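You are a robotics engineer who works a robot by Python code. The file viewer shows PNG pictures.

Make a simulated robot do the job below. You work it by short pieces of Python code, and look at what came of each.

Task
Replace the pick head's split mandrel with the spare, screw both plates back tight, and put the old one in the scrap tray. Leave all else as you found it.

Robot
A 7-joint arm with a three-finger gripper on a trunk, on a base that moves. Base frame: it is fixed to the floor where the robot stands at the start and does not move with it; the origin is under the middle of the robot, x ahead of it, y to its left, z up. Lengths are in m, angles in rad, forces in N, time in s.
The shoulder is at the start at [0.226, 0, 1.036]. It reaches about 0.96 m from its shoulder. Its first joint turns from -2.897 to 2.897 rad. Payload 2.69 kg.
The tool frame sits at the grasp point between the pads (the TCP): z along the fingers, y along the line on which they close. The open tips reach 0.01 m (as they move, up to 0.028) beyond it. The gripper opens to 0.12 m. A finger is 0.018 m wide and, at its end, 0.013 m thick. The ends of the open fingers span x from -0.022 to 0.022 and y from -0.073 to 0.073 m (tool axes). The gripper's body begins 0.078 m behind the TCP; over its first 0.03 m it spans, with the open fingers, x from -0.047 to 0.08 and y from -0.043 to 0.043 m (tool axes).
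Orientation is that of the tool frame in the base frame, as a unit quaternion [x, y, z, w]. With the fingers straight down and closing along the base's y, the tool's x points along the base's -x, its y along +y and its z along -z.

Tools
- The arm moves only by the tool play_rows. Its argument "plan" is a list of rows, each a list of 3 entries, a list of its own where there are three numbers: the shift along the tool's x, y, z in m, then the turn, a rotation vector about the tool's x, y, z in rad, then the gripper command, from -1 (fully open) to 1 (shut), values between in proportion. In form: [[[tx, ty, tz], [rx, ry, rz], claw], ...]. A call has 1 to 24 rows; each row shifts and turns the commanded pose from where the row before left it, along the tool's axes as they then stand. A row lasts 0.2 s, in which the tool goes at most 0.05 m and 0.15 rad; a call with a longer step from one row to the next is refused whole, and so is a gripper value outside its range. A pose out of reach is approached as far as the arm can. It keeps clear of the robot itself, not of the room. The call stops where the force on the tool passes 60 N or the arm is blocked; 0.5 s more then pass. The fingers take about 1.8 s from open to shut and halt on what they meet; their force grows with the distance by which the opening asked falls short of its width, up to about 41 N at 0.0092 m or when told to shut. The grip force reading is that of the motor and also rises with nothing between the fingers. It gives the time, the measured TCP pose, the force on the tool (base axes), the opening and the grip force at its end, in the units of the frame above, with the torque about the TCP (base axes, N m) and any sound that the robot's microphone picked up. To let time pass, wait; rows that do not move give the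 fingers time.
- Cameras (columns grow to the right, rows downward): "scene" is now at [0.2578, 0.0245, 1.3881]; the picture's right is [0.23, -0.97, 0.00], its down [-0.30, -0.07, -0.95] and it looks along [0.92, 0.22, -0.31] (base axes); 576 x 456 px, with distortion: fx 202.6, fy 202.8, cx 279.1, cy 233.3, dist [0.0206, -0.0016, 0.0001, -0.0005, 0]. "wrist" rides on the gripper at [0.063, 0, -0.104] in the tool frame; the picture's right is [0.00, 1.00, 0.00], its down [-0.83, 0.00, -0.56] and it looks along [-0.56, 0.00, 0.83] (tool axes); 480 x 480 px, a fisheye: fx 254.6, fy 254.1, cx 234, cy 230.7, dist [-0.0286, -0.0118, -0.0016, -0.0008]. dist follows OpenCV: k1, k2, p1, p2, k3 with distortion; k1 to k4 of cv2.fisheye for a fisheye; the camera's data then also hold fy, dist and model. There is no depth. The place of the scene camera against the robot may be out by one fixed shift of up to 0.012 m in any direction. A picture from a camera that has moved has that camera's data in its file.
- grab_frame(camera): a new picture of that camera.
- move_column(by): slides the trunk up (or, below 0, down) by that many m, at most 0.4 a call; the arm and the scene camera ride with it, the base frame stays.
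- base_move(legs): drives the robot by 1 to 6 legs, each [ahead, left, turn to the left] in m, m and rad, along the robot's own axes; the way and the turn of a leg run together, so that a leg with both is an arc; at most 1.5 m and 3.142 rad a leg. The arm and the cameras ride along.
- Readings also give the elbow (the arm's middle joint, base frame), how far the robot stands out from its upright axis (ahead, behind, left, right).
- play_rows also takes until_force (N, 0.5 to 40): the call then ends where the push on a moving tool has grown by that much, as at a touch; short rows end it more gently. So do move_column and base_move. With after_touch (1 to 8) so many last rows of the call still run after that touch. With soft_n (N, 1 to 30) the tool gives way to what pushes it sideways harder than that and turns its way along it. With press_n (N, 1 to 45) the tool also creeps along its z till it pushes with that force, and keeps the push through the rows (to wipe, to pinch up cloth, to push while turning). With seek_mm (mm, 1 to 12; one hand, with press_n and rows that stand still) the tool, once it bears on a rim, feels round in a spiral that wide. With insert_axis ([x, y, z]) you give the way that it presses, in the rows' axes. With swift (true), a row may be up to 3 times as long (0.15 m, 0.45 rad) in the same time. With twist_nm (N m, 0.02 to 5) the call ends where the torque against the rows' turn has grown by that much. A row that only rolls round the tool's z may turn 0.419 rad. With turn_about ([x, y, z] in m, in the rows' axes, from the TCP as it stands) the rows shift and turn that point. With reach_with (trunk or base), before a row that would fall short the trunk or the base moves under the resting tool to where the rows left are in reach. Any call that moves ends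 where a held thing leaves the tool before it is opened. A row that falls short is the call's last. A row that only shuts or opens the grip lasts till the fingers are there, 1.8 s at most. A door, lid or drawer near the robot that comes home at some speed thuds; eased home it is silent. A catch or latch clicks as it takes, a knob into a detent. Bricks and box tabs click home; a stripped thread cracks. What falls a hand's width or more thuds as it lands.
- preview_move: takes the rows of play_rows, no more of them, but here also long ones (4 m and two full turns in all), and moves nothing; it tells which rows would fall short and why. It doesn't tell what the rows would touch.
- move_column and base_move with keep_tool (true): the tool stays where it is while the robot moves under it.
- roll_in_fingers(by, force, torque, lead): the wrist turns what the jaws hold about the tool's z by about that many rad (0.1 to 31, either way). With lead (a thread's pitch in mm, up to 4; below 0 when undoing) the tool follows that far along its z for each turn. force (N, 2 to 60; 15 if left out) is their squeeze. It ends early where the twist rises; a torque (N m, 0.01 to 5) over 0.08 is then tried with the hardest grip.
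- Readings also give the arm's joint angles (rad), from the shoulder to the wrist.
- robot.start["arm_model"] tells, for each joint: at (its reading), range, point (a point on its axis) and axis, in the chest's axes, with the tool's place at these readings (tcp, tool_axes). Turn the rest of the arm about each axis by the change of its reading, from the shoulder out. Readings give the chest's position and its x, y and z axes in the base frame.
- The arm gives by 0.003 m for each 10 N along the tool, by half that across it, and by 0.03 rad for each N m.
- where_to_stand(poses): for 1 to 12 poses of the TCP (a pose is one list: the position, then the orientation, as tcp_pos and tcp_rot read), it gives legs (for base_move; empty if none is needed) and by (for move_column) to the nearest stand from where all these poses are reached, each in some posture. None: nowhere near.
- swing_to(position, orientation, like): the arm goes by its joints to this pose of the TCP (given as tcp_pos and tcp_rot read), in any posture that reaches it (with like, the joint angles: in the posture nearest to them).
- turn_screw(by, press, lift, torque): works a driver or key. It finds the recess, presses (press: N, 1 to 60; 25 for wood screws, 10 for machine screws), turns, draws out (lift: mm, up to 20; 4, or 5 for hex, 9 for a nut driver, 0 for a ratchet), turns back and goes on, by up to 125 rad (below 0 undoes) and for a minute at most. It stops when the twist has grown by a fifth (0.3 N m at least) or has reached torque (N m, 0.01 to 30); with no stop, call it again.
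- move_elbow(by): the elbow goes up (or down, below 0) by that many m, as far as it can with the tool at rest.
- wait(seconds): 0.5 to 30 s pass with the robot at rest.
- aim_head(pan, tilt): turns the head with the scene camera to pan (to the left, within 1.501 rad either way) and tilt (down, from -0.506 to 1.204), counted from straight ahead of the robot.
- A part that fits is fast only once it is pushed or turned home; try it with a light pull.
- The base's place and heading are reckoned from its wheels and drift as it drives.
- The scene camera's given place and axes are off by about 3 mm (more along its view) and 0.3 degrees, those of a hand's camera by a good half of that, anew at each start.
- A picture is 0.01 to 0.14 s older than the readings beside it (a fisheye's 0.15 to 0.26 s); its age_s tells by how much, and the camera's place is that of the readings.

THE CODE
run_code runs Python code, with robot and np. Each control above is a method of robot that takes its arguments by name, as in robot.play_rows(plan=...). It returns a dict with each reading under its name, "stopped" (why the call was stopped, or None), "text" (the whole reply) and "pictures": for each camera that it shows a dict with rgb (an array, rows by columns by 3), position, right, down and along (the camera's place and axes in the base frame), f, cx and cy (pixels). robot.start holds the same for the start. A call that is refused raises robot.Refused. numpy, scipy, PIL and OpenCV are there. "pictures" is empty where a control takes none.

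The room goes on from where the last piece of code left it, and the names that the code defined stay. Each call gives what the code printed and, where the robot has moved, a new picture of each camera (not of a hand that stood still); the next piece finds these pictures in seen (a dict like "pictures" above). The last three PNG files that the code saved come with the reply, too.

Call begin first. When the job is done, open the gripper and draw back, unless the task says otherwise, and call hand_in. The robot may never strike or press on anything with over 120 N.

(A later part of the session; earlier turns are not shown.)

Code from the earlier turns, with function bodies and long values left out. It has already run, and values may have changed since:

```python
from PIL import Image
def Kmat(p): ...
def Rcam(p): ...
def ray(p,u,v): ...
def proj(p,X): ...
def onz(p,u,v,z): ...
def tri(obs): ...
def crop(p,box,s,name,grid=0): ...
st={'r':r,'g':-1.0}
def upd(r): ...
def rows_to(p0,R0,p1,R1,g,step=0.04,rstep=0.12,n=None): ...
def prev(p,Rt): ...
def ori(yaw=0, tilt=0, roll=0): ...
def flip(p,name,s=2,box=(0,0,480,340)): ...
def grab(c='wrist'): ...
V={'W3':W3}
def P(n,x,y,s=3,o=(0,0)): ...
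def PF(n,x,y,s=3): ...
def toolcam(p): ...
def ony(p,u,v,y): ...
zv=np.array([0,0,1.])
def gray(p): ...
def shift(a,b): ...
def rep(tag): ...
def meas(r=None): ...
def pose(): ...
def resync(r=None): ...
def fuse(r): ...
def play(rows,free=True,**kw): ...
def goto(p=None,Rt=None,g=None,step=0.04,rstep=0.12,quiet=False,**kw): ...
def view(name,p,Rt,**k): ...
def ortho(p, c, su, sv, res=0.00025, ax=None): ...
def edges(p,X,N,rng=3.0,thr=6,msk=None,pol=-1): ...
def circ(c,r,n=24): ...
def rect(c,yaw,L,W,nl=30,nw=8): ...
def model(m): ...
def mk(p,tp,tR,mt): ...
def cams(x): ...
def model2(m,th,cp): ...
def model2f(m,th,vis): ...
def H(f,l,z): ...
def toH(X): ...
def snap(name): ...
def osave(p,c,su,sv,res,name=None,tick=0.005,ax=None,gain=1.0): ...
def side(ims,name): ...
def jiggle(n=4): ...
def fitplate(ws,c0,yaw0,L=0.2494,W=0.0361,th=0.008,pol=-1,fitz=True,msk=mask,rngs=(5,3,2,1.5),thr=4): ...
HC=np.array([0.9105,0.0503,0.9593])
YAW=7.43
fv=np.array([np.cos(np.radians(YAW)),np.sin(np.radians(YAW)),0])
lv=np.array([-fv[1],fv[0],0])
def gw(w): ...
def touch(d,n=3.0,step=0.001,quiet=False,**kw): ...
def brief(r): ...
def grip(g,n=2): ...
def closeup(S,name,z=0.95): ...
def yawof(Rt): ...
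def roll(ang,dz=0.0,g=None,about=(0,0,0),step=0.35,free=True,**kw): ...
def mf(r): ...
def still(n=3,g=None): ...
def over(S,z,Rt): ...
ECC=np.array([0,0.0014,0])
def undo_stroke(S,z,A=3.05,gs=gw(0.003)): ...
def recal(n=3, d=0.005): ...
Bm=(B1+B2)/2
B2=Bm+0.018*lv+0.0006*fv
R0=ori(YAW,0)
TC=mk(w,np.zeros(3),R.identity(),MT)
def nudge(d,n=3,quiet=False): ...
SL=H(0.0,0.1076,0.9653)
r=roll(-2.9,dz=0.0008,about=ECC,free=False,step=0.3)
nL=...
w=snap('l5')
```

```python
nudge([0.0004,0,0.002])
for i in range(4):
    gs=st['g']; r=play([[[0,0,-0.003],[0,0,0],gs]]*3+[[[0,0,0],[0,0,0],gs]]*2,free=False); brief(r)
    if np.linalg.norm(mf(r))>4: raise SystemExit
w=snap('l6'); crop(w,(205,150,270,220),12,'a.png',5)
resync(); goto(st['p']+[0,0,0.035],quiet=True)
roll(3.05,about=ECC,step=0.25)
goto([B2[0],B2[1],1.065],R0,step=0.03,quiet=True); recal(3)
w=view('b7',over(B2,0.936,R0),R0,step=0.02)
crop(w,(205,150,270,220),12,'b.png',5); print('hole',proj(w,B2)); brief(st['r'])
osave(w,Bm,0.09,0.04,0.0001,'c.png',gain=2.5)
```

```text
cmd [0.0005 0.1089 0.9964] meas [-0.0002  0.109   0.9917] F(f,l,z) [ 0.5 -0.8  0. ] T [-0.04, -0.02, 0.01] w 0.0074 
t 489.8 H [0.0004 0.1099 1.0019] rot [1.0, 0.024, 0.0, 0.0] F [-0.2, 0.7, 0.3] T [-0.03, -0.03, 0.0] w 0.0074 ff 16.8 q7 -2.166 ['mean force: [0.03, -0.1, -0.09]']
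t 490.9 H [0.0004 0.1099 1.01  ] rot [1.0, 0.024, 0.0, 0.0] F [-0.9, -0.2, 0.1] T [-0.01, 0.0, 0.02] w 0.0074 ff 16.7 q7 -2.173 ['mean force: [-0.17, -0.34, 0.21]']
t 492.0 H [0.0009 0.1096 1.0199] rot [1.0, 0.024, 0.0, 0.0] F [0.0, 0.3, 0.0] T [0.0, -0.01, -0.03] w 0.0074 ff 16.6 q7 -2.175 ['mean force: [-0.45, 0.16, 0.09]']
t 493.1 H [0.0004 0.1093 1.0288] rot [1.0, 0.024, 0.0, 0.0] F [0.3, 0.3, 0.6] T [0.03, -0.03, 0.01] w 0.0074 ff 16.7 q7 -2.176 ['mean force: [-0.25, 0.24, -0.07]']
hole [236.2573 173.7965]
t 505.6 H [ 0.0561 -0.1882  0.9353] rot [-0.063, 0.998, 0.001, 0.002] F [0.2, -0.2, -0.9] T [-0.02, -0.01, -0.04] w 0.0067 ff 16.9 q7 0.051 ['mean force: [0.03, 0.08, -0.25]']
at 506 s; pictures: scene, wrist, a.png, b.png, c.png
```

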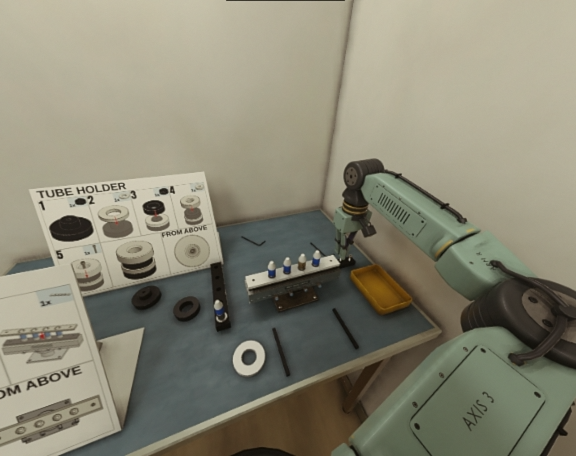

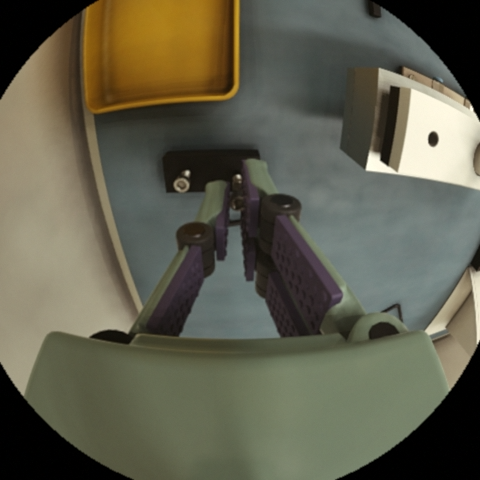

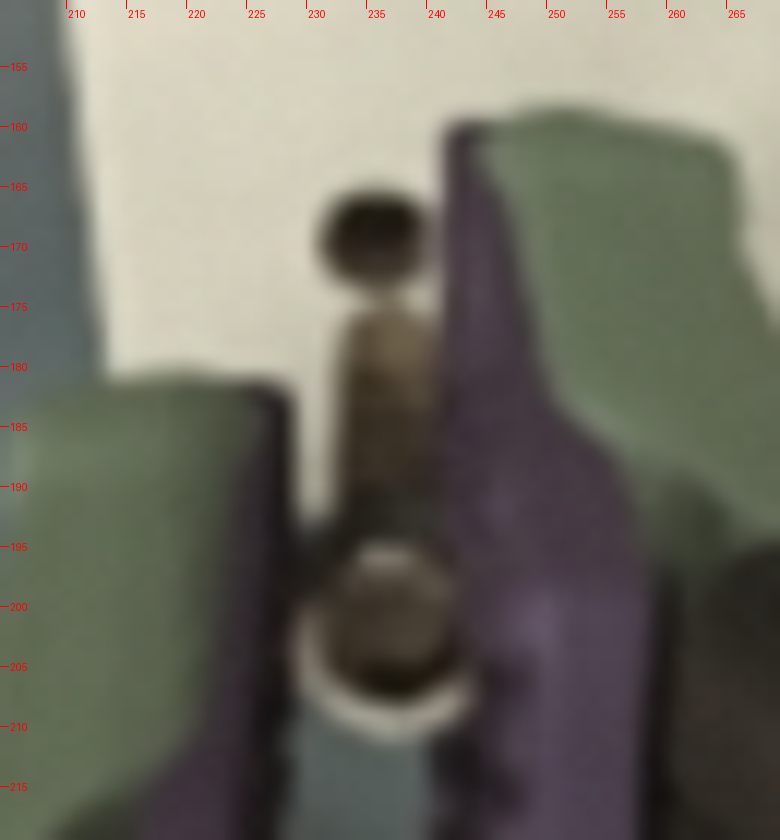

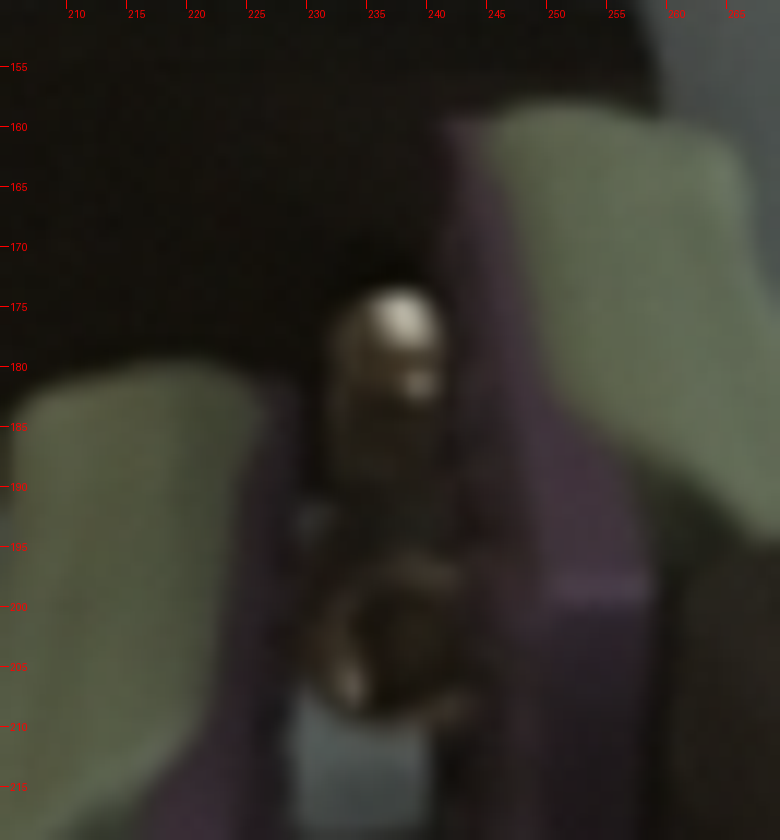

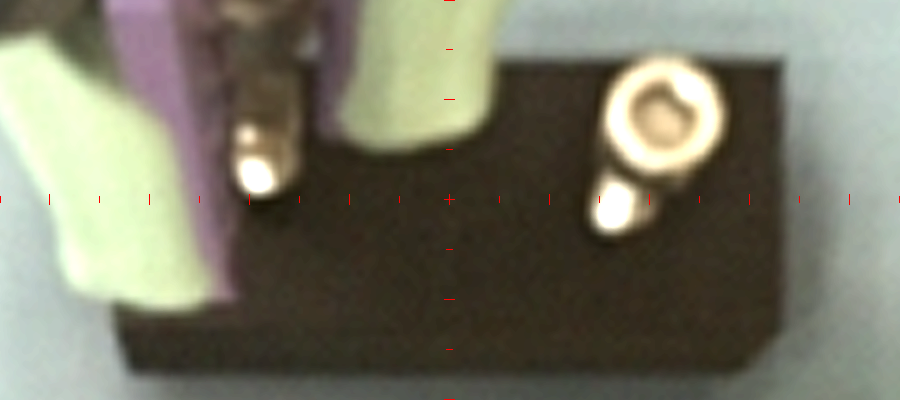

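```python
def creep(dist,step=0.001,fz=1.5,flat=4.0,comply=0.0,quiet=False):
    # go down in steps; returns True on a firm upward force
    n=int(round(dist/step)); corr=np.zeros(3)
    for i in range(n):
        f=nudge(np.array([0,0,-step])+corr,2,quiet=quiet)
        corr=np.array([f[0],f[1],0])*comply if np.hypot(f[0],f[1])>1.0 else np.zeros(3)
        if f[2]>fz or np.hypot(f[0],f[1])>flat or st['r']['stopped']: 
            if quiet: nudge([0,0,0],2)
            return True
    return False
goto(over(B2-0.0005*fv,0.932,R0),quiet=True)
creep(0.024,0.0015,comply=0.0001)
```

```text
cmd [ 0.0548 -0.1886  0.9306] meas [ 0.0553 -0.1888  0.9311] F(f,l,z) [-0.1  0.1  0.5] T [0.01, -0.02, 0.01] w 0.0067 
cmd [ 0.0548 -0.1886  0.9291] meas [ 0.0567 -0.1888  0.9291] F(f,l,z) [-0.2 -0.4  0. ] T [0.01, 0.03, -0.02] w 0.0067 
cmd [ 0.0548 -0.1886  0.9276] meas [ 0.0554 -0.1883  0.9291] F(f,l,z) [-0.2 -0.1 -0.1] T [-0.02, 0.01, 0.0] w 0.0067 
cmd [ 0.0548 -0.1886  0.9261] meas [ 0.0547 -0.1883  0.9261] F(f,l,z) [ 0.3 -0.1  0.2] T [0.02, 0.0, -0.03] w 0.0067 
cmd [ 0.0548 -0.1886  0.9246] meas [ 0.0546 -0.1893  0.9249] F(f,l,z) [ 0.4 -0.3 -0.1] T [0.02, 0.06, -0.04] w 0.0067 
cmd [ 0.0548 -0.1886  0.9231] meas [ 0.0541 -0.1897  0.9233] F(f,l,z) [ 0.  -0.3 -0.1] T [0.02, 0.01, -0.01] w 0.0067 
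cmd [ 0.0548 -0.1886  0.9216] meas [ 0.0554 -0.1887  0.9227] F(f,l,z) [-0.4 -0.1  0.1] T [0.01, 0.01, -0.02] w 0.0067 
cmd [ 0.0548 -0.1886  0.9201] meas [ 0.0541 -0.1894  0.92  ] F(f,l,z) [ 0.2 -0.3  0.1] T [-0.01, 0.01, 0.02] w 0.0067 
cmd [ 0.0548 -0.1886  0.9186] meas [ 0.0541 -0.1891  0.9187] F(f,l,z) [-0.4  0.3 -0.4] T [0.0, 0.03, -0.01] w 0.0067 
cmd [ 0.0548 -0.1886  0.9171] meas [ 0.0547 -0.1892  0.9175] F(f,l,z) [-0.2  0.  -0.4] T [0.0, 0.02, -0.01] w 0.0067 
cmd [ 0.0548 -0.1886  0.9156] meas [ 0.0546 -0.1886  0.9165] F(f,l,z) [ 0.1 -0.2  0.4] T [-0.03, 0.01, 0.03] w 0.0067 
cmd [ 0.0548 -0.1886  0.9141] meas [ 0.0545 -0.1888  0.9157] F(f,l,z) [ 0.2  0.1 -0. ] T [0.0, -0.01, 0.03] w 0.0067 
cmd [ 0.0548 -0.1886  0.9126] meas [ 0.0553 -0.1886  0.9126] F(f,l,z) [-0.1  0.1 -0.3] T [0.02, -0.05, 0.03] w 0.0067 
cmd [ 0.0548 -0.1886  0.9111] meas [ 0.0545 -0.1893  0.9129] F(f,l,z) [0.3 0.3 0.6] T [-0.04, 0.01, 0.0] w 0.0067 
cmd [ 0.0548 -0.1886  0.9096] meas [ 0.0544 -0.1893  0.9129] F(f,l,z) [0.  0.1 3.8] T [0.0, 0.02, 0.01] w 0.0067
at 517 s; pictures: scene, wrist
```

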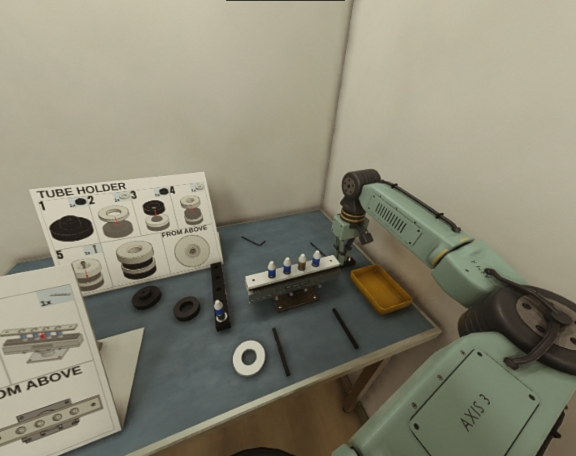

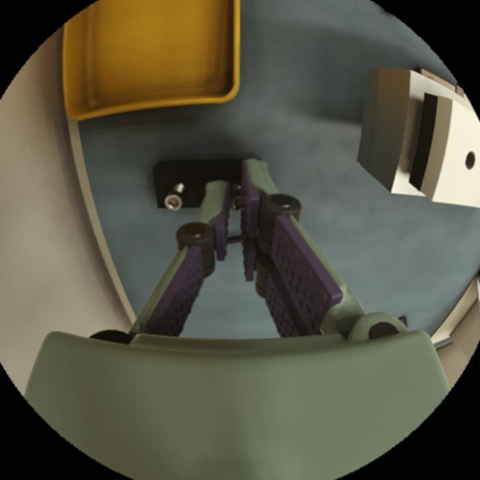

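```python
nudge([0,0,0.0012],1); PB2=st['p'].copy()
still(3,gw(0.018)); goto(st['p']+[0,0,0.03],step=0.01,quiet=True)
w=snap('b8'); crop(w,(140,120,290,220),6,'a.png',10)
goto(st['p']*[1,1,0]+[0,0,1.06],quiet=True)
R90=ori(YAW+90,0)
goto(H(0,0,1.06),R90,quiet=True); recal(3)
TT={}
for wd in (0.018,0.036,0.046):
    still(3,gw(wd)); TT[wd]=snap('t%d'%(wd*1000))
im=Image.new('RGB',(1500,500))
for i,wd in enumerate(TT):
    u=int(proj(TC,[0.022,wd/2,0.028])[0]); print(wd,u,proj(TC,[0.022,wd/2,0.028]),proj(TC,[0.022,wd/2,0.027]))
    crop(TT[wd],(u-12,148,u+13,173),20,'t.png',5); im.paste(Image.open('t.png'),(500*i,0))
im.save('b.png')
y,n,e=fitplate([TT[0.018]],HC,np.radians(YAW),msk=None,fitz=False); print(toH(y[:3]),np.degrees(y[3]),n,e); print(st['r']['text'])
```

```text
cmd [ 0.0548 -0.1886  0.9108] meas [ 0.0545 -0.1893  0.9129] F(f,l,z) [0.4 0.2 1.5] T [-0.01, -0.02, 0.02] w 0.0067 
0.018 251 [251.5288 158.3091] [251.6518 158.8544]
0.036 267 [267.8714 158.714 ] [268.1006 159.2616]
0.046 276 [276.8265 159.0273] [277.1123 159.5766]
[-0.0002  0.0006  0.9593] 7.032089142994263 51 0.1746409130111781
time_s: 531.9
tcp_pos: [0.9116, 0.0497, 1.0611]
tcp_rot: [0.75, -0.662, -0.002, -0.001]
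contact_force: [-1.0, -0.1, 0.0]
mean force: [0.52, 0.01, -0.26]
wrist_torque: [0.0, 0.0, 0.01]
width: 0.0459
finger_force: 0.1
joint angles: [1.344, 1.906, -1.11, 1.871, 2.053, -1.878, -1.012]
elbow: [0.6309, -0.1375, 1.172]
trunk travel left (down, up): [-0.616, -0.003]
robot x, y, heading: [0.2976, 0.1774, 0.001]
stands out: [0.665, 0.306, 0.306, 0.392]
chest position: [0.4243, 0.1793, 1.0382]
chest axes: [[1.0, 0.0016, 0.0], [-0.0016, 1.0, 0.0], [0.0, 0.0, 1.0]]
head pan, tilt: [-0.199, 0.648]
at 532 s; pictures: scene, wrist, a.png, t.png, b.png
```

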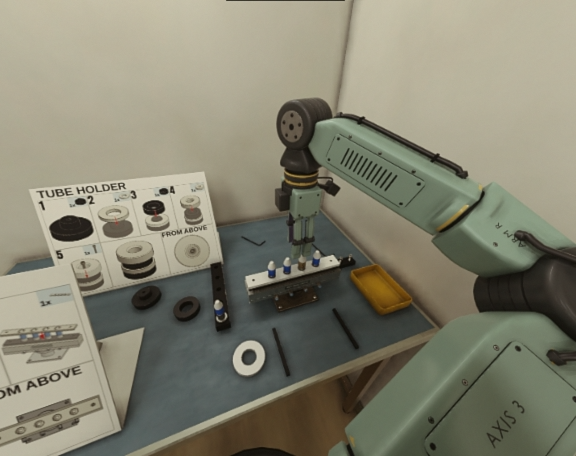

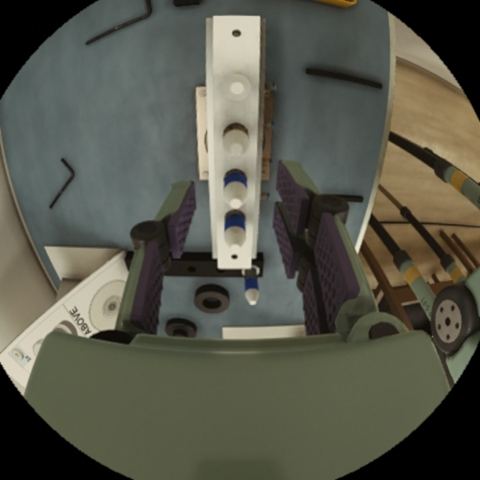

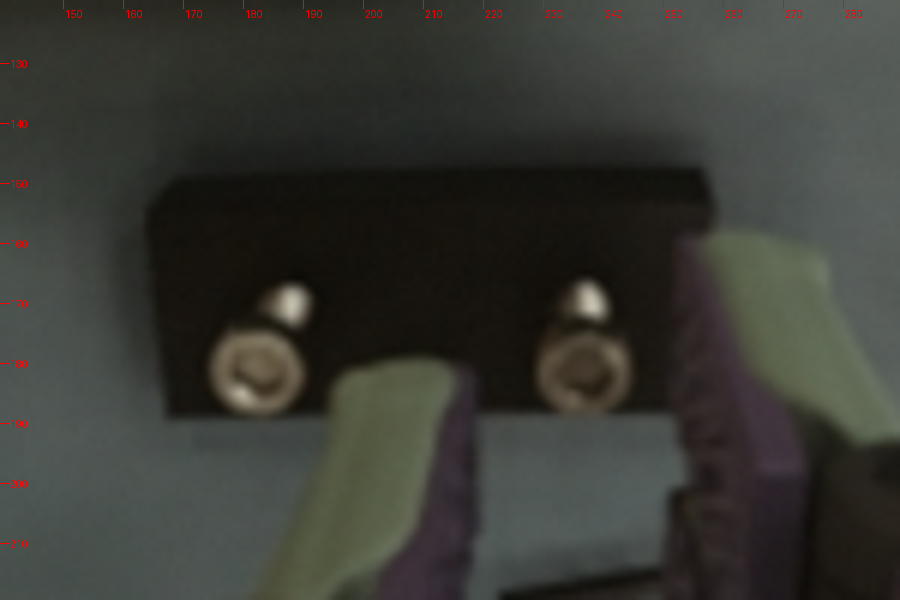

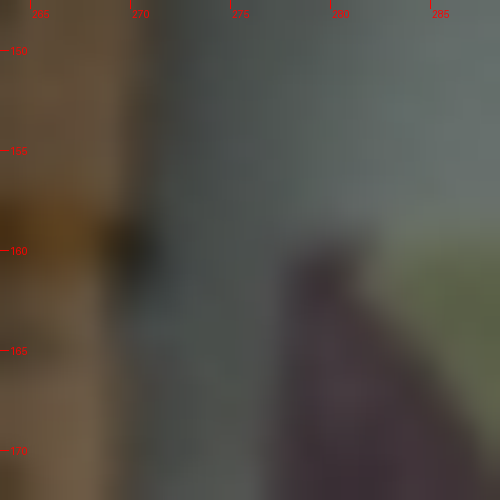

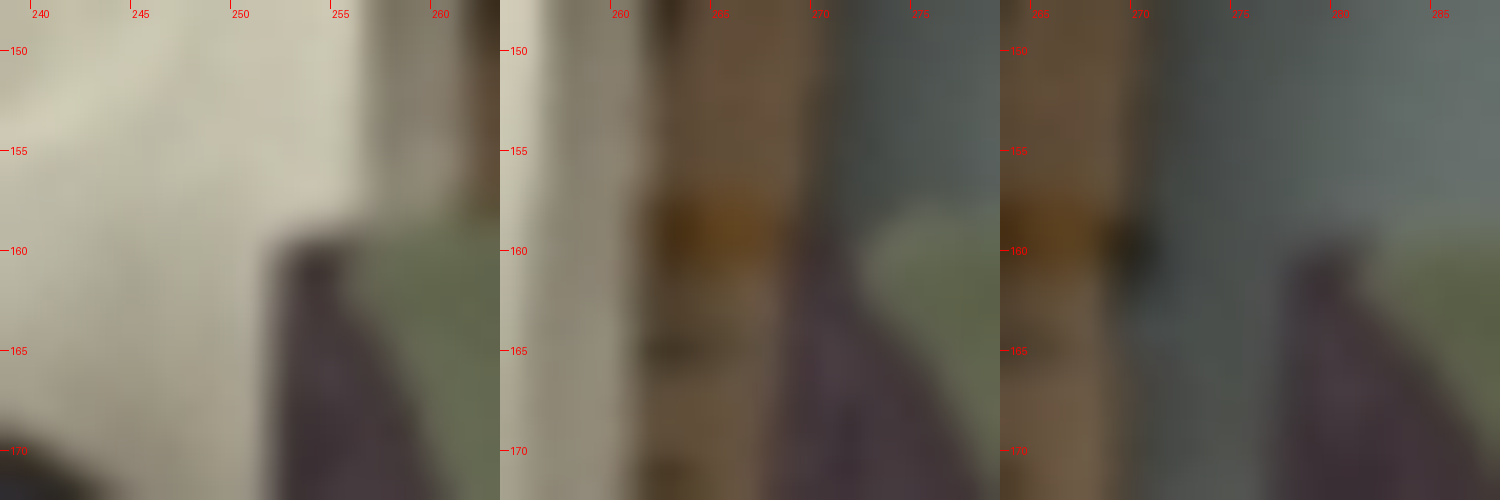

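```python
goto(H(0,0,1.0),R90,step=0.015,quiet=True); recal(2)
w=view('p1',H(0,0,0.992),R90,step=0.01)
osave(w,H(0,-0.04,0.9593),0.2,0.07,0.00014,'a.png',gain=1.1)
creep(0.010,0.002,fz=1.5); goto(H(0,0,0.9817),quiet=True)
w=snap('p2'); brief(st['r'])
r=still(3,gw(0.028)); brief(r)
w=snap('p3'); S=grab('scene'); crop(S,(260,210,340,290),10,'b.png')
```

```text
cmd [0.0001 0.0001 0.9899] meas [-0.0008  0.0003  0.9897] F(f,l,z) [-0.1 -0.1 -0.1] T [0.03, 0.01, -0.01] w 0.0459 
cmd [0.0001 0.0001 0.9879] meas [0.0011 0.0009 0.9876] F(f,l,z) [-0.  -0.1 -0.2] T [-0.01, -0.02, -0.01] w 0.0459 
cmd [0.0001 0.0001 0.9859] meas [0.0013 0.0007 0.9858] F(f,l,z) [ 0.1 -0.4 -0. ] T [0.01, 0.0, 0.01] w 0.0459 
cmd [0.0001 0.0001 0.9839] meas [0.0001 0.0003 0.9823] F(f,l,z) [ 0.  -0.3 -0.2] T [0.01, -0.03, -0.01] w 0.0459 
cmd [0.0001 0.0001 0.9819] meas [-0.0001  0.0003  0.981 ] F(f,l,z) [ 0.2  0.2 -0.1] T [-0.03, -0.01, -0.02] w 0.0459 
t 540.9 H [-0.0001  0.0003  0.981 ] rot [0.75, -0.661, 0.004, 0.002] F [0.1, 0.8, -0.9] T [0.02, 0.01, 0.0] w 0.0459 ff 0.1 q7 -0.972 ['mean force: [0.47, -0.1, 0.32]']
t 542.3 H [-0.0002  0.0003  0.981 ] rot [0.75, -0.661, 0.004, 0.002] F [-0.6, 0.2, -0.9] T [0.02, -0.02, -0.01] w 0.0363 ff 31.4 q7 -0.972 ['mean force: [-0.2, 0.04, 0.15]']
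at 543 s; pictures: scene, wrist, a.png, b.png
```

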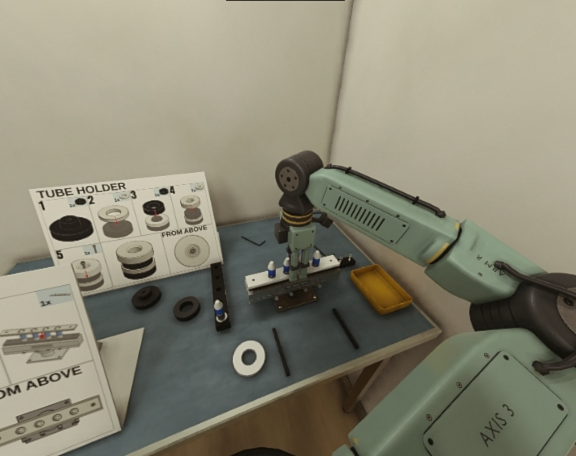

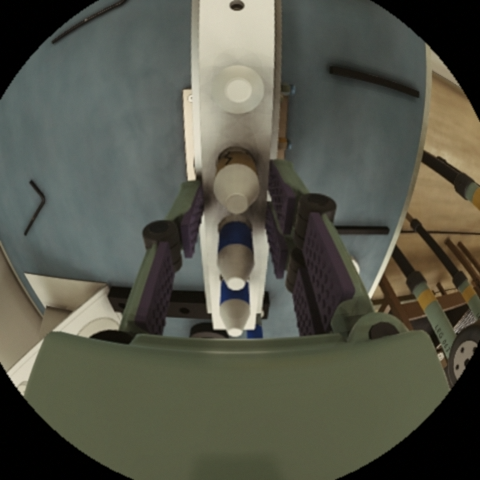

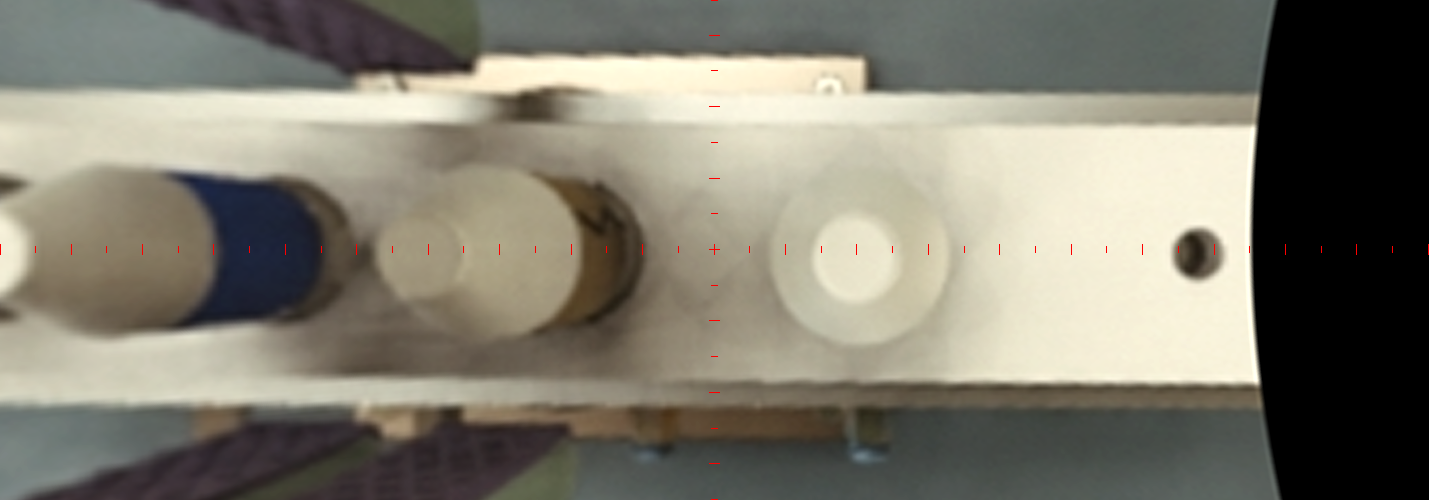

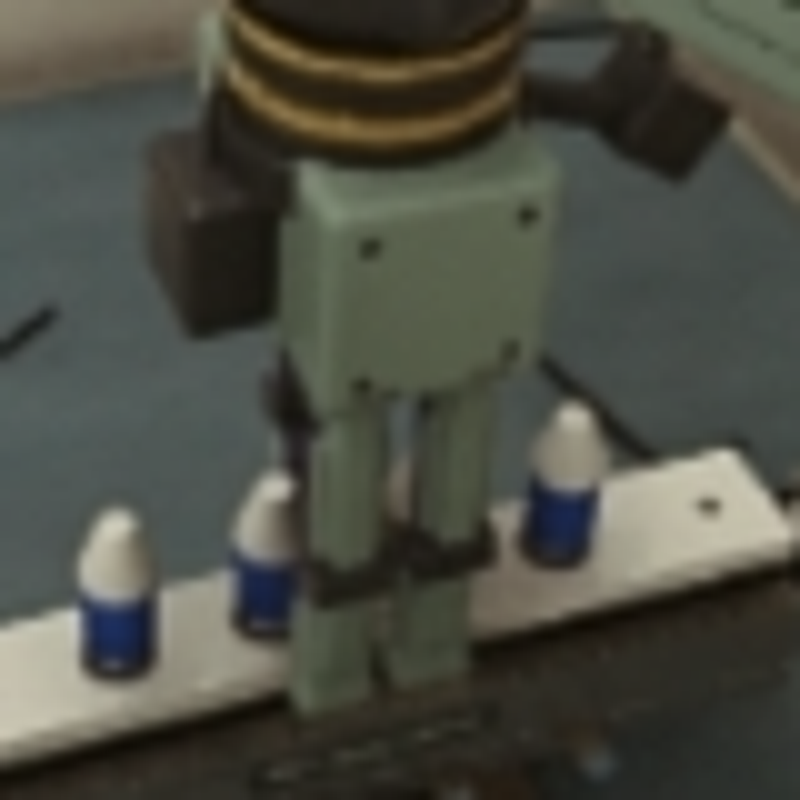

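```python
for i in range(6):
    f=nudge([0,0,0.002])
    if np.linalg.norm(f)>4: break
w=snap('p4'); S=grab('scene'); crop(S,(240,220,350,300),10,'b.png')
```

```text
cmd [-0.      0.      0.9836] meas [ 0.0003 -0.0002  0.9828] F(f,l,z) [ 0.1  0.  -0.9] T [-0.01, -0.04, 0.0] w 0.0363 
cmd [-0.      0.      0.9856] meas [-0.0007 -0.0008  0.9847] F(f,l,z) [ 0.2 -0.  -0.7] T [0.02, 0.01, 0.0] w 0.0363 
cmd [-0.      0.      0.9876] meas [-0.0006 -0.0015  0.9874] F(f,l,z) [-0.1  0.  -0. ] T [0.0, -0.01, -0.01] w 0.0363 
cmd [-0.      0.      0.9896] meas [0.0001 0.0003 0.9886] F(f,l,z) [-0.1 -0.3 -0.4] T [0.0, -0.02, -0.01] w 0.0363 
cmd [-0.      0.      0.9916] meas [0.0003 0.0002 0.991 ] F(f,l,z) [ 0.2  0.3 -0.7] T [-0.02, 0.02, 0.0] w 0.0363 
cmd [-0.      0.      0.9936] meas [0.0004 0.     0.9933] F(f,l,z) [ 0.3  0.3 -0.6] T [0.02, -0.02, -0.03] w 0.0363
at 549 s; pictures: scene, wrist, b.png
```

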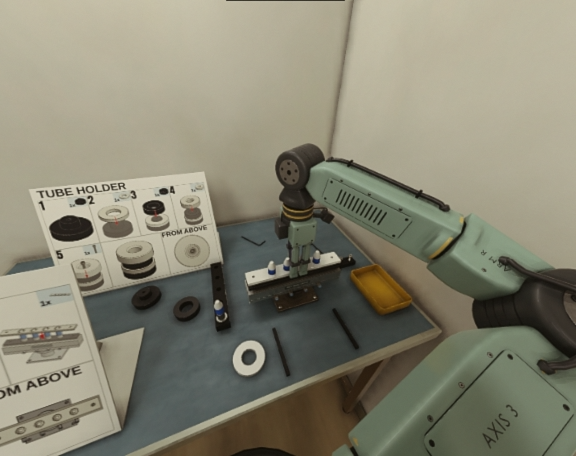

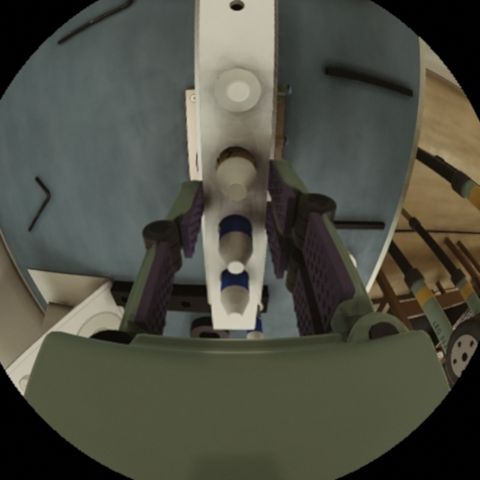

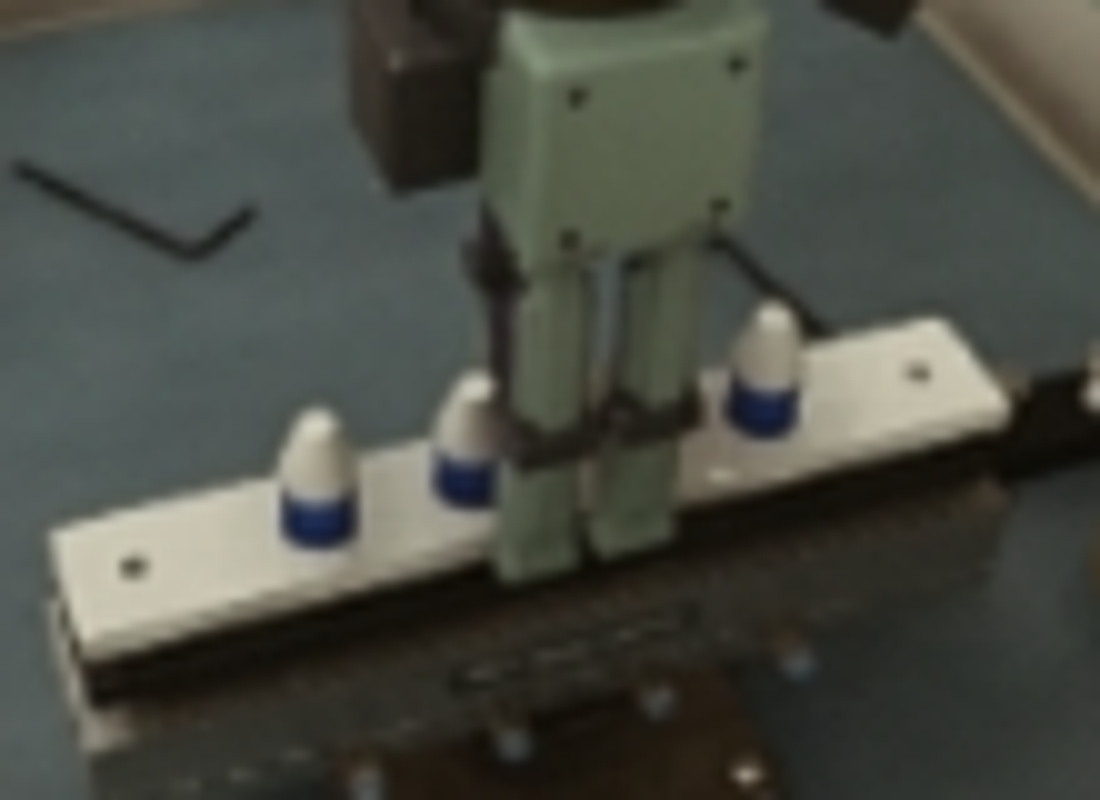

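```python
for i in range(7):
    f=nudge([0,0,0.004 if i<5 else 0.006],2)
    if np.linalg.norm(f)>4: raise SystemExit
goto(H(0,0,1.055),step=0.008)
w=snap('p5')
a=osave(w,H(-0.12,-0.02,0.8655),0.3,0.14,0.00025,gain=1.5); b=osave(V['k9'],np.array([0.9115,0.0512,0])-0.12*fv-0.02*lv+0.8655*zv,0.3,0.14,0.00025,gain=1.5)
im=Image.new('RGB',(1200,1120)); im.paste(a,(0,0)); im.paste(b,(0,560)); im.save('a.png')
prev(H(-0.125,-0.02,1.055),R90); prev(H(-0.125,-0.02,0.9),R90)
```

```text
cmd [-0.      0.      0.9976] meas [-0.0017 -0.0004  0.9978] F(f,l,z) [-0.3 -0.3 -0.3] T [0.0, -0.02, 0.04] w 0.0363 
cmd [-0.      0.      1.0016] meas [-0.0007  0.0011  1.0012] F(f,l,z) [-0.  -0.4 -0.7] T [0.01, 0.02, -0.01] w 0.0363 
cmd [-0.      0.      1.0056] meas [-0.0005  0.0003  1.0054] F(f,l,z) [-0.2  0.2 -0.8] T [0.01, 0.01, -0.01] w 0.0363 
cmd [-0.      0.      1.0096] meas [-0.0001 -0.001   1.01  ] F(f,l,z) [-0.2 -0.2 -0.8] T [0.0, -0.02, 0.0] w 0.0363 
cmd [-0.      0.      1.0136] meas [0.0004 0.0006 1.012 ] F(f,l,z) [ 0.2 -0.1 -0.2] T [-0.03, -0.01, 0.0] w 0.0363 
cmd [-0.      0.      1.0196] meas [-0.0005  0.0002  1.0189] F(f,l,z) [-0.3  0.3 -0.2] T [-0.01, -0.03, 0.01] w 0.0363 
cmd [-0.      0.      1.0256] meas [-0.0011  0.0009  1.0246] F(f,l,z) [ 0.1 -0.  -0.2] T [0.01, -0.02, 0.0] w 0.0363 
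t 554.8 H [-0.0005  0.0008  1.0539] rot [0.75, -0.661, 0.004, 0.001] F [-0.6, 0.2, -1.1] T [-0.02, -0.03, -0.03] w 0.0363 ff 31.6 q7 -0.998 []
every row is in reach
every row is in reach
at 555 s; pictures: scene, wrist, a.png
```

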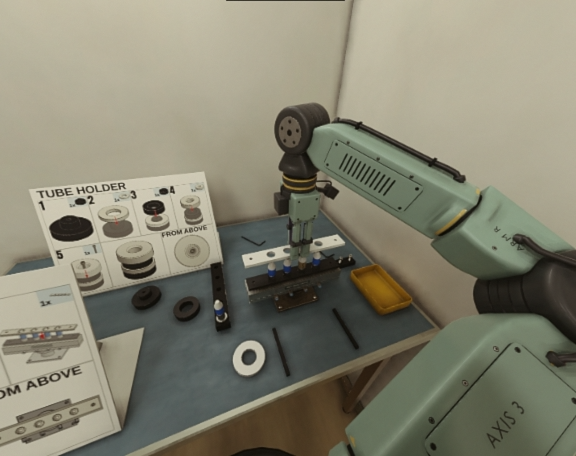

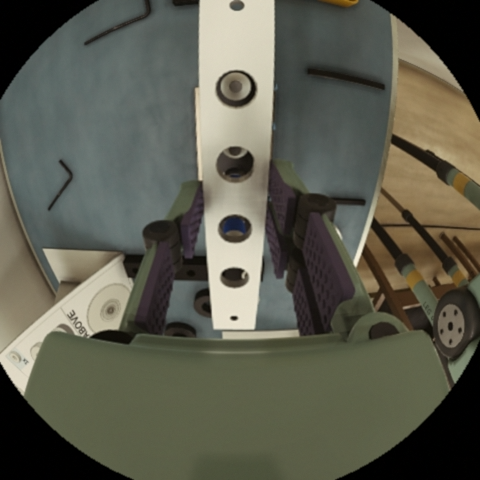

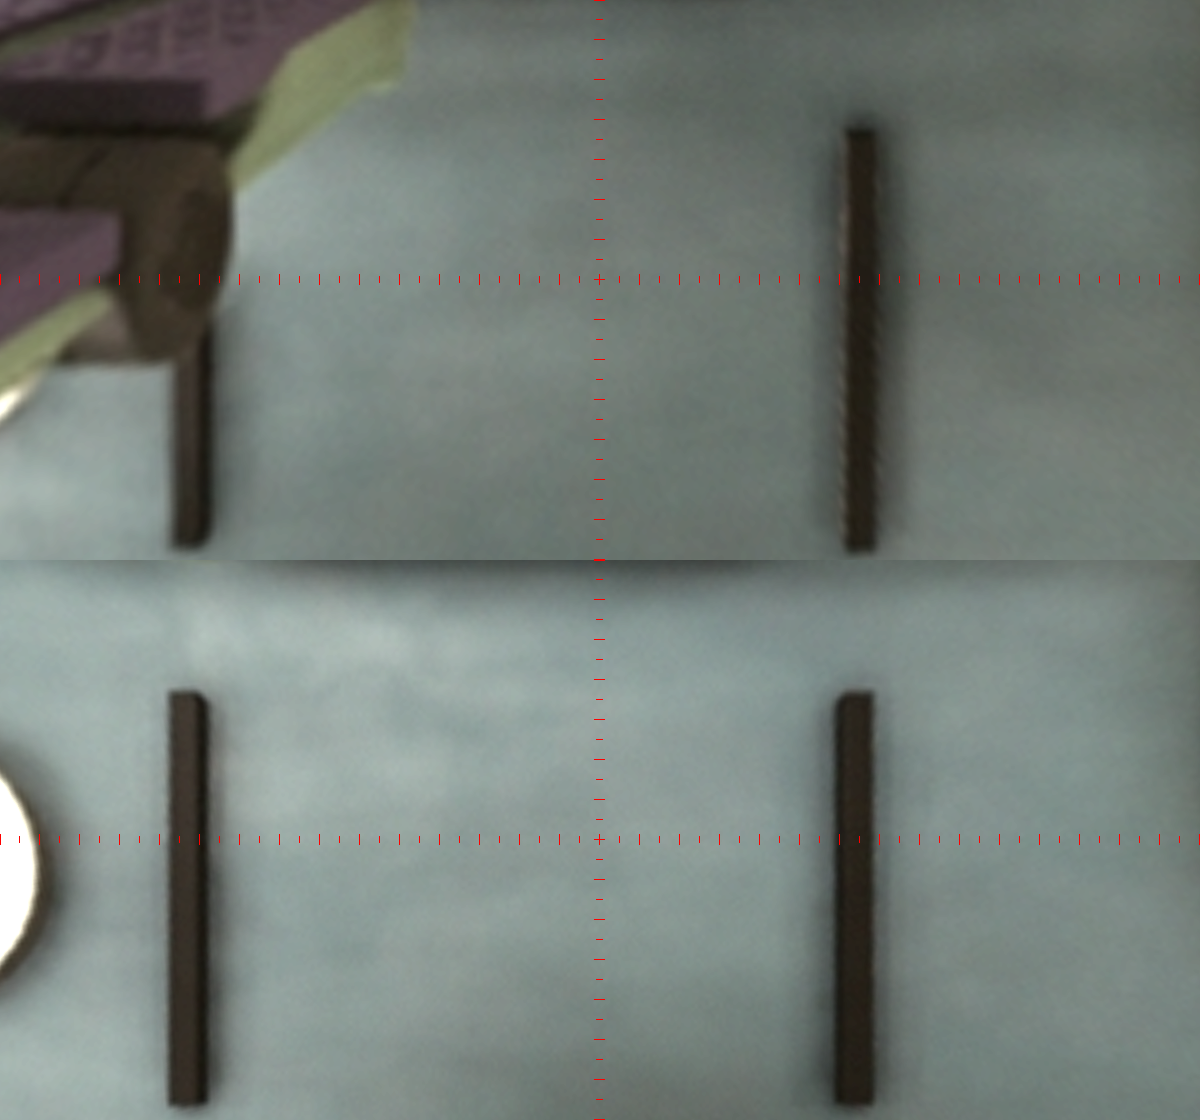

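```python
WP=H(-0.164,-0.018,0)
prev(WP+[0,0,0.9],R90)
goto(H(-0.09,-0.018,1.055),step=0.02,quiet=True)
goto(WP+[0,0,0.95],step=0.02); print(st['r']['elbow'],st['r']['stands out'],st['r']['joint angles'])
goto(WP+[0,0,0.906],step=0.015)
w=snap('p6')
creep(0.016,0.0015,fz=0.8)
```

```text
every row is in reach
t 558.5 H [-0.1637 -0.0181  0.9495] rot [0.75, -0.661, 0.004, 0.0] F [0.0, -0.3, -0.7] T [-0.01, -0.01, 0.03] w 0.0363 ff 31.2 q7 -1.082 []
[0.4393, -0.1653, 1.1133] [0.502, 0.306, 0.306, 0.419] [1.895, 1.742, -1.117, 2.435, 2.023, -1.721, -1.082]
t 559.5 H [-0.1643 -0.0172  0.9054] rot [0.75, -0.661, 0.004, 0.001] F [0.3, -0.4, -1.1] T [-0.01, 0.0, 0.02] w 0.0363 ff 31.0 q7 -1.073 []
cmd [-0.164  -0.0179  0.9044] meas [-0.1634 -0.0183  0.9045] F(f,l,z) [ 0.7  0.1 -0.4] T [0.02, 0.0, 0.03] w 0.0363 
cmd [-0.164  -0.0179  0.9029] meas [-0.1641 -0.0165  0.9036] F(f,l,z) [-0.3 -0.1 -0.7] T [0.02, -0.02, 0.01] w 0.0363 
cmd [-0.164  -0.0179  0.9014] meas [-0.1635 -0.0173  0.902 ] F(f,l,z) [-0.2 -0.7 -0.7] T [-0.01, 0.03, 0.0] w 0.0363 
cmd [-0.164  -0.0179  0.8999] meas [-0.1643 -0.0184  0.8992] F(f,l,z) [ 0.1 -0.2 -0.8] T [0.05, -0.02, 0.02] w 0.0363 
cmd [-0.164  -0.0179  0.8984] meas [-0.1652 -0.0174  0.8988] F(f,l,z) [ 0.2  0.3 -0.5] T [-0.05, 0.0, 0.0] w 0.0363 
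cmd [-0.164  -0.0179  0.8969] meas [-0.1652 -0.0176  0.8979] F(f,l,z) [ 0.   0.3 -0.2] T [0.0, -0.05, -0.01] w 0.0363 
cmd [-0.164  -0.0179  0.8954] meas [-0.1652 -0.0176  0.8979] F(f,l,z) [-0.3 -0.1  5.3] T [0.02, 0.03, 0.0] w 0.0363
at 565 s; pictures: scene, wrist
```

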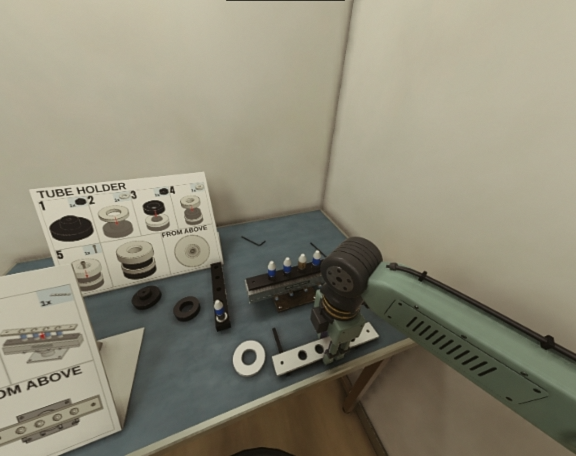

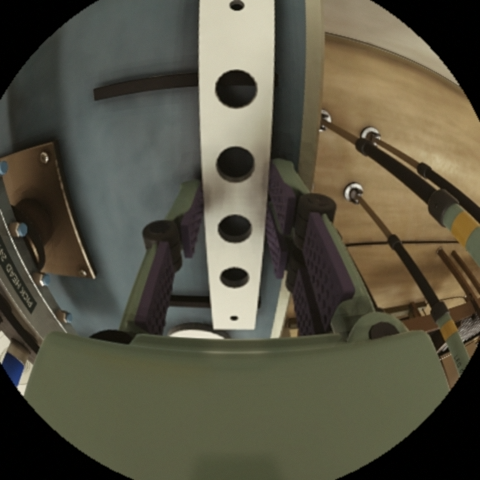

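```python
nudge([0,0,0.0013],2); PW=st['p'].copy()
still(3,gw(0.046)); w=snap('p7')
goto(WP+[0,0,0.95],step=0.015,quiet=True)
w=snap('p8'); osave(w,H(-0.164,-0.04,0.876),0.26,0.08,0.0002,'a.png')
goto(H(-0.10,-0.01,1.055),quiet=True); goto(H(0,0,1.055),R90,quiet=True); recal(3)
w=view('q1',H(0,0,0.99),R90,step=0.015)
osave(w,H(0,-0.04,0.9513),0.2,0.07,0.00014,'b.png',gain=1.5)
```

```text
cmd [-0.164  -0.0179  0.8967] meas [-0.1638 -0.0173  0.8976] F(f,l,z) [-1.  -0.   2.9] T [-0.02, 0.0, -0.01] w 0.0363
at 576 s; pictures: scene, wrist, a.png, b.png
```

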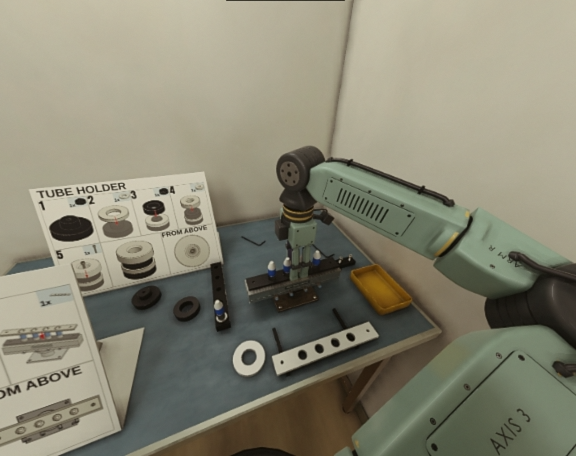

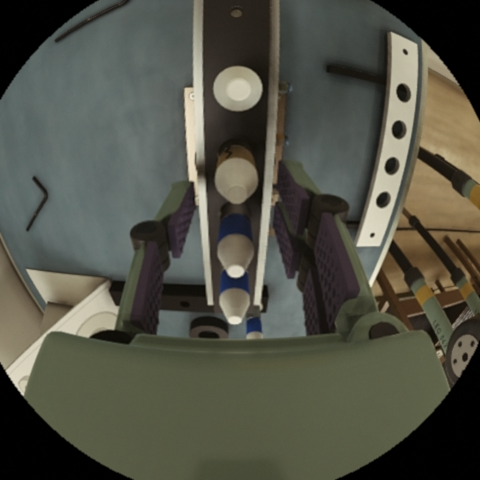

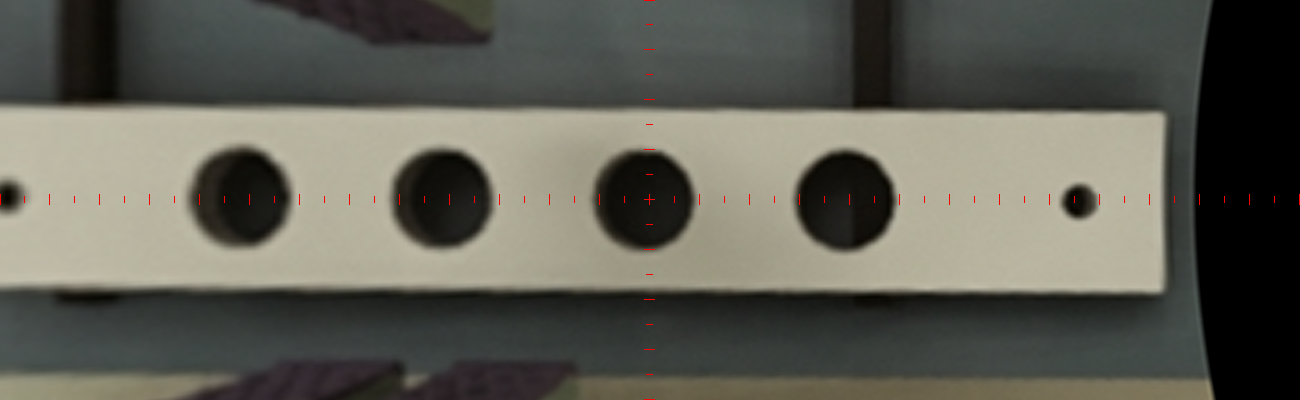

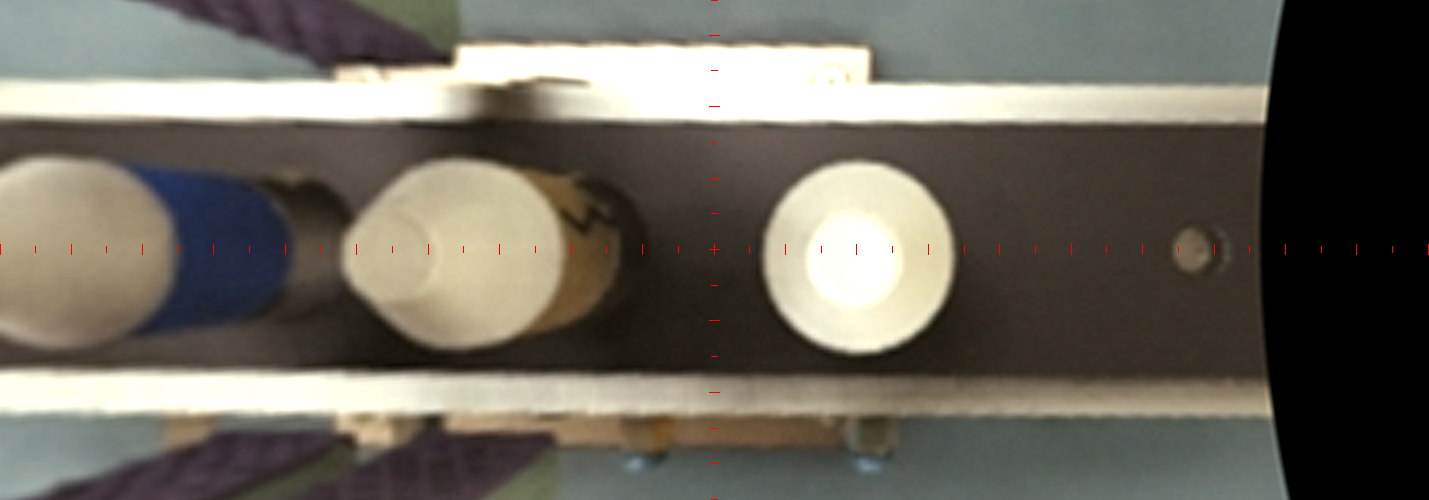

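```python
goto(H(0,0,0.981),step=0.005,quiet=True)
creep(0.008,0.002,fz=1.5)
r=still(3,gw(0.028)); brief(r); PQ=st['p'].copy()
snap('q2')
for i in range(6):
    f=nudge([0,0,0.002])
    if np.linalg.norm(f)>4: break
w=snap('q3'); S=grab('scene'); crop(S,(240,220,350,300),10,'b.png')
```

```text
cmd [0.0001 0.     0.979 ] meas [-0.0012  0.0003  0.98  ] F(f,l,z) [-0.3 -0.3 -0.2] T [-0.03, -0.01, 0.0] w 0.0463 
cmd [0.0001 0.     0.977 ] meas [0.0001 0.0008 0.9762] F(f,l,z) [ 0.6  0.4 -0.1] T [0.0, 0.0, -0.01] w 0.0463 
cmd [0.0001 0.     0.975 ] meas [0.0004 0.0006 0.9739] F(f,l,z) [-0.2  0.2  0.3] T [0.02, -0.02, 0.02] w 0.0463 
cmd [0.0001 0.     0.973 ] meas [-0.0005  0.001   0.9733] F(f,l,z) [-0.  -0.3 -0.6] T [0.01, 0.02, 0.0] w 0.0463 
t 581.0 H [-0.0005  0.0009  0.9734] rot [0.754, -0.657, -0.001, -0.002] F [0.0, -0.8, 0.3] T [0.05, 0.02, -0.01] w 0.0359 ff 32.0 q7 -1.012 ['mean force: [-0.13, -0.31, 0.01]']
cmd [0.0001 0.     0.975 ] meas [0.0015 0.0015 0.9751] F(f,l,z) [ 0.1 -0.1 -1.6] T [0.01, 0.0, -0.04] w 0.0359 
cmd [0.0001 0.     0.977 ] meas [-0.0004  0.0013  0.9762] F(f,l,z) [-0.4 -0.1 -1.7] T [0.0, -0.03, 0.03] w 0.0359 
cmd [0.0001 0.     0.979 ] meas [0.0005 0.0003 0.9775] F(f,l,z) [ 0.1  0.1 -1.5] T [-0.03, -0.01, 0.01] w 0.0359 
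cmd [0.0001 0.     0.981 ] meas [0.0009 0.0009 0.9797] F(f,l,z) [ 0.  -0.3 -1.7] T [0.02, -0.01, 0.02] w 0.0359 
cmd [0.0001 0.     0.983 ] meas [0.0004 0.0013 0.9829] F(f,l,z) [-0.2  0.2 -1.7] T [0.01, -0.02, 0.01] w 0.0359 
cmd [0.0001 0.     0.985 ] meas [ 0.0003 -0.0006  0.9829] F(f,l,z) [-0.3  0.3 -1.5] T [0.01, 0.02, -0.01] w 0.0359
at 587 s; pictures: scene, wrist, b.png
```

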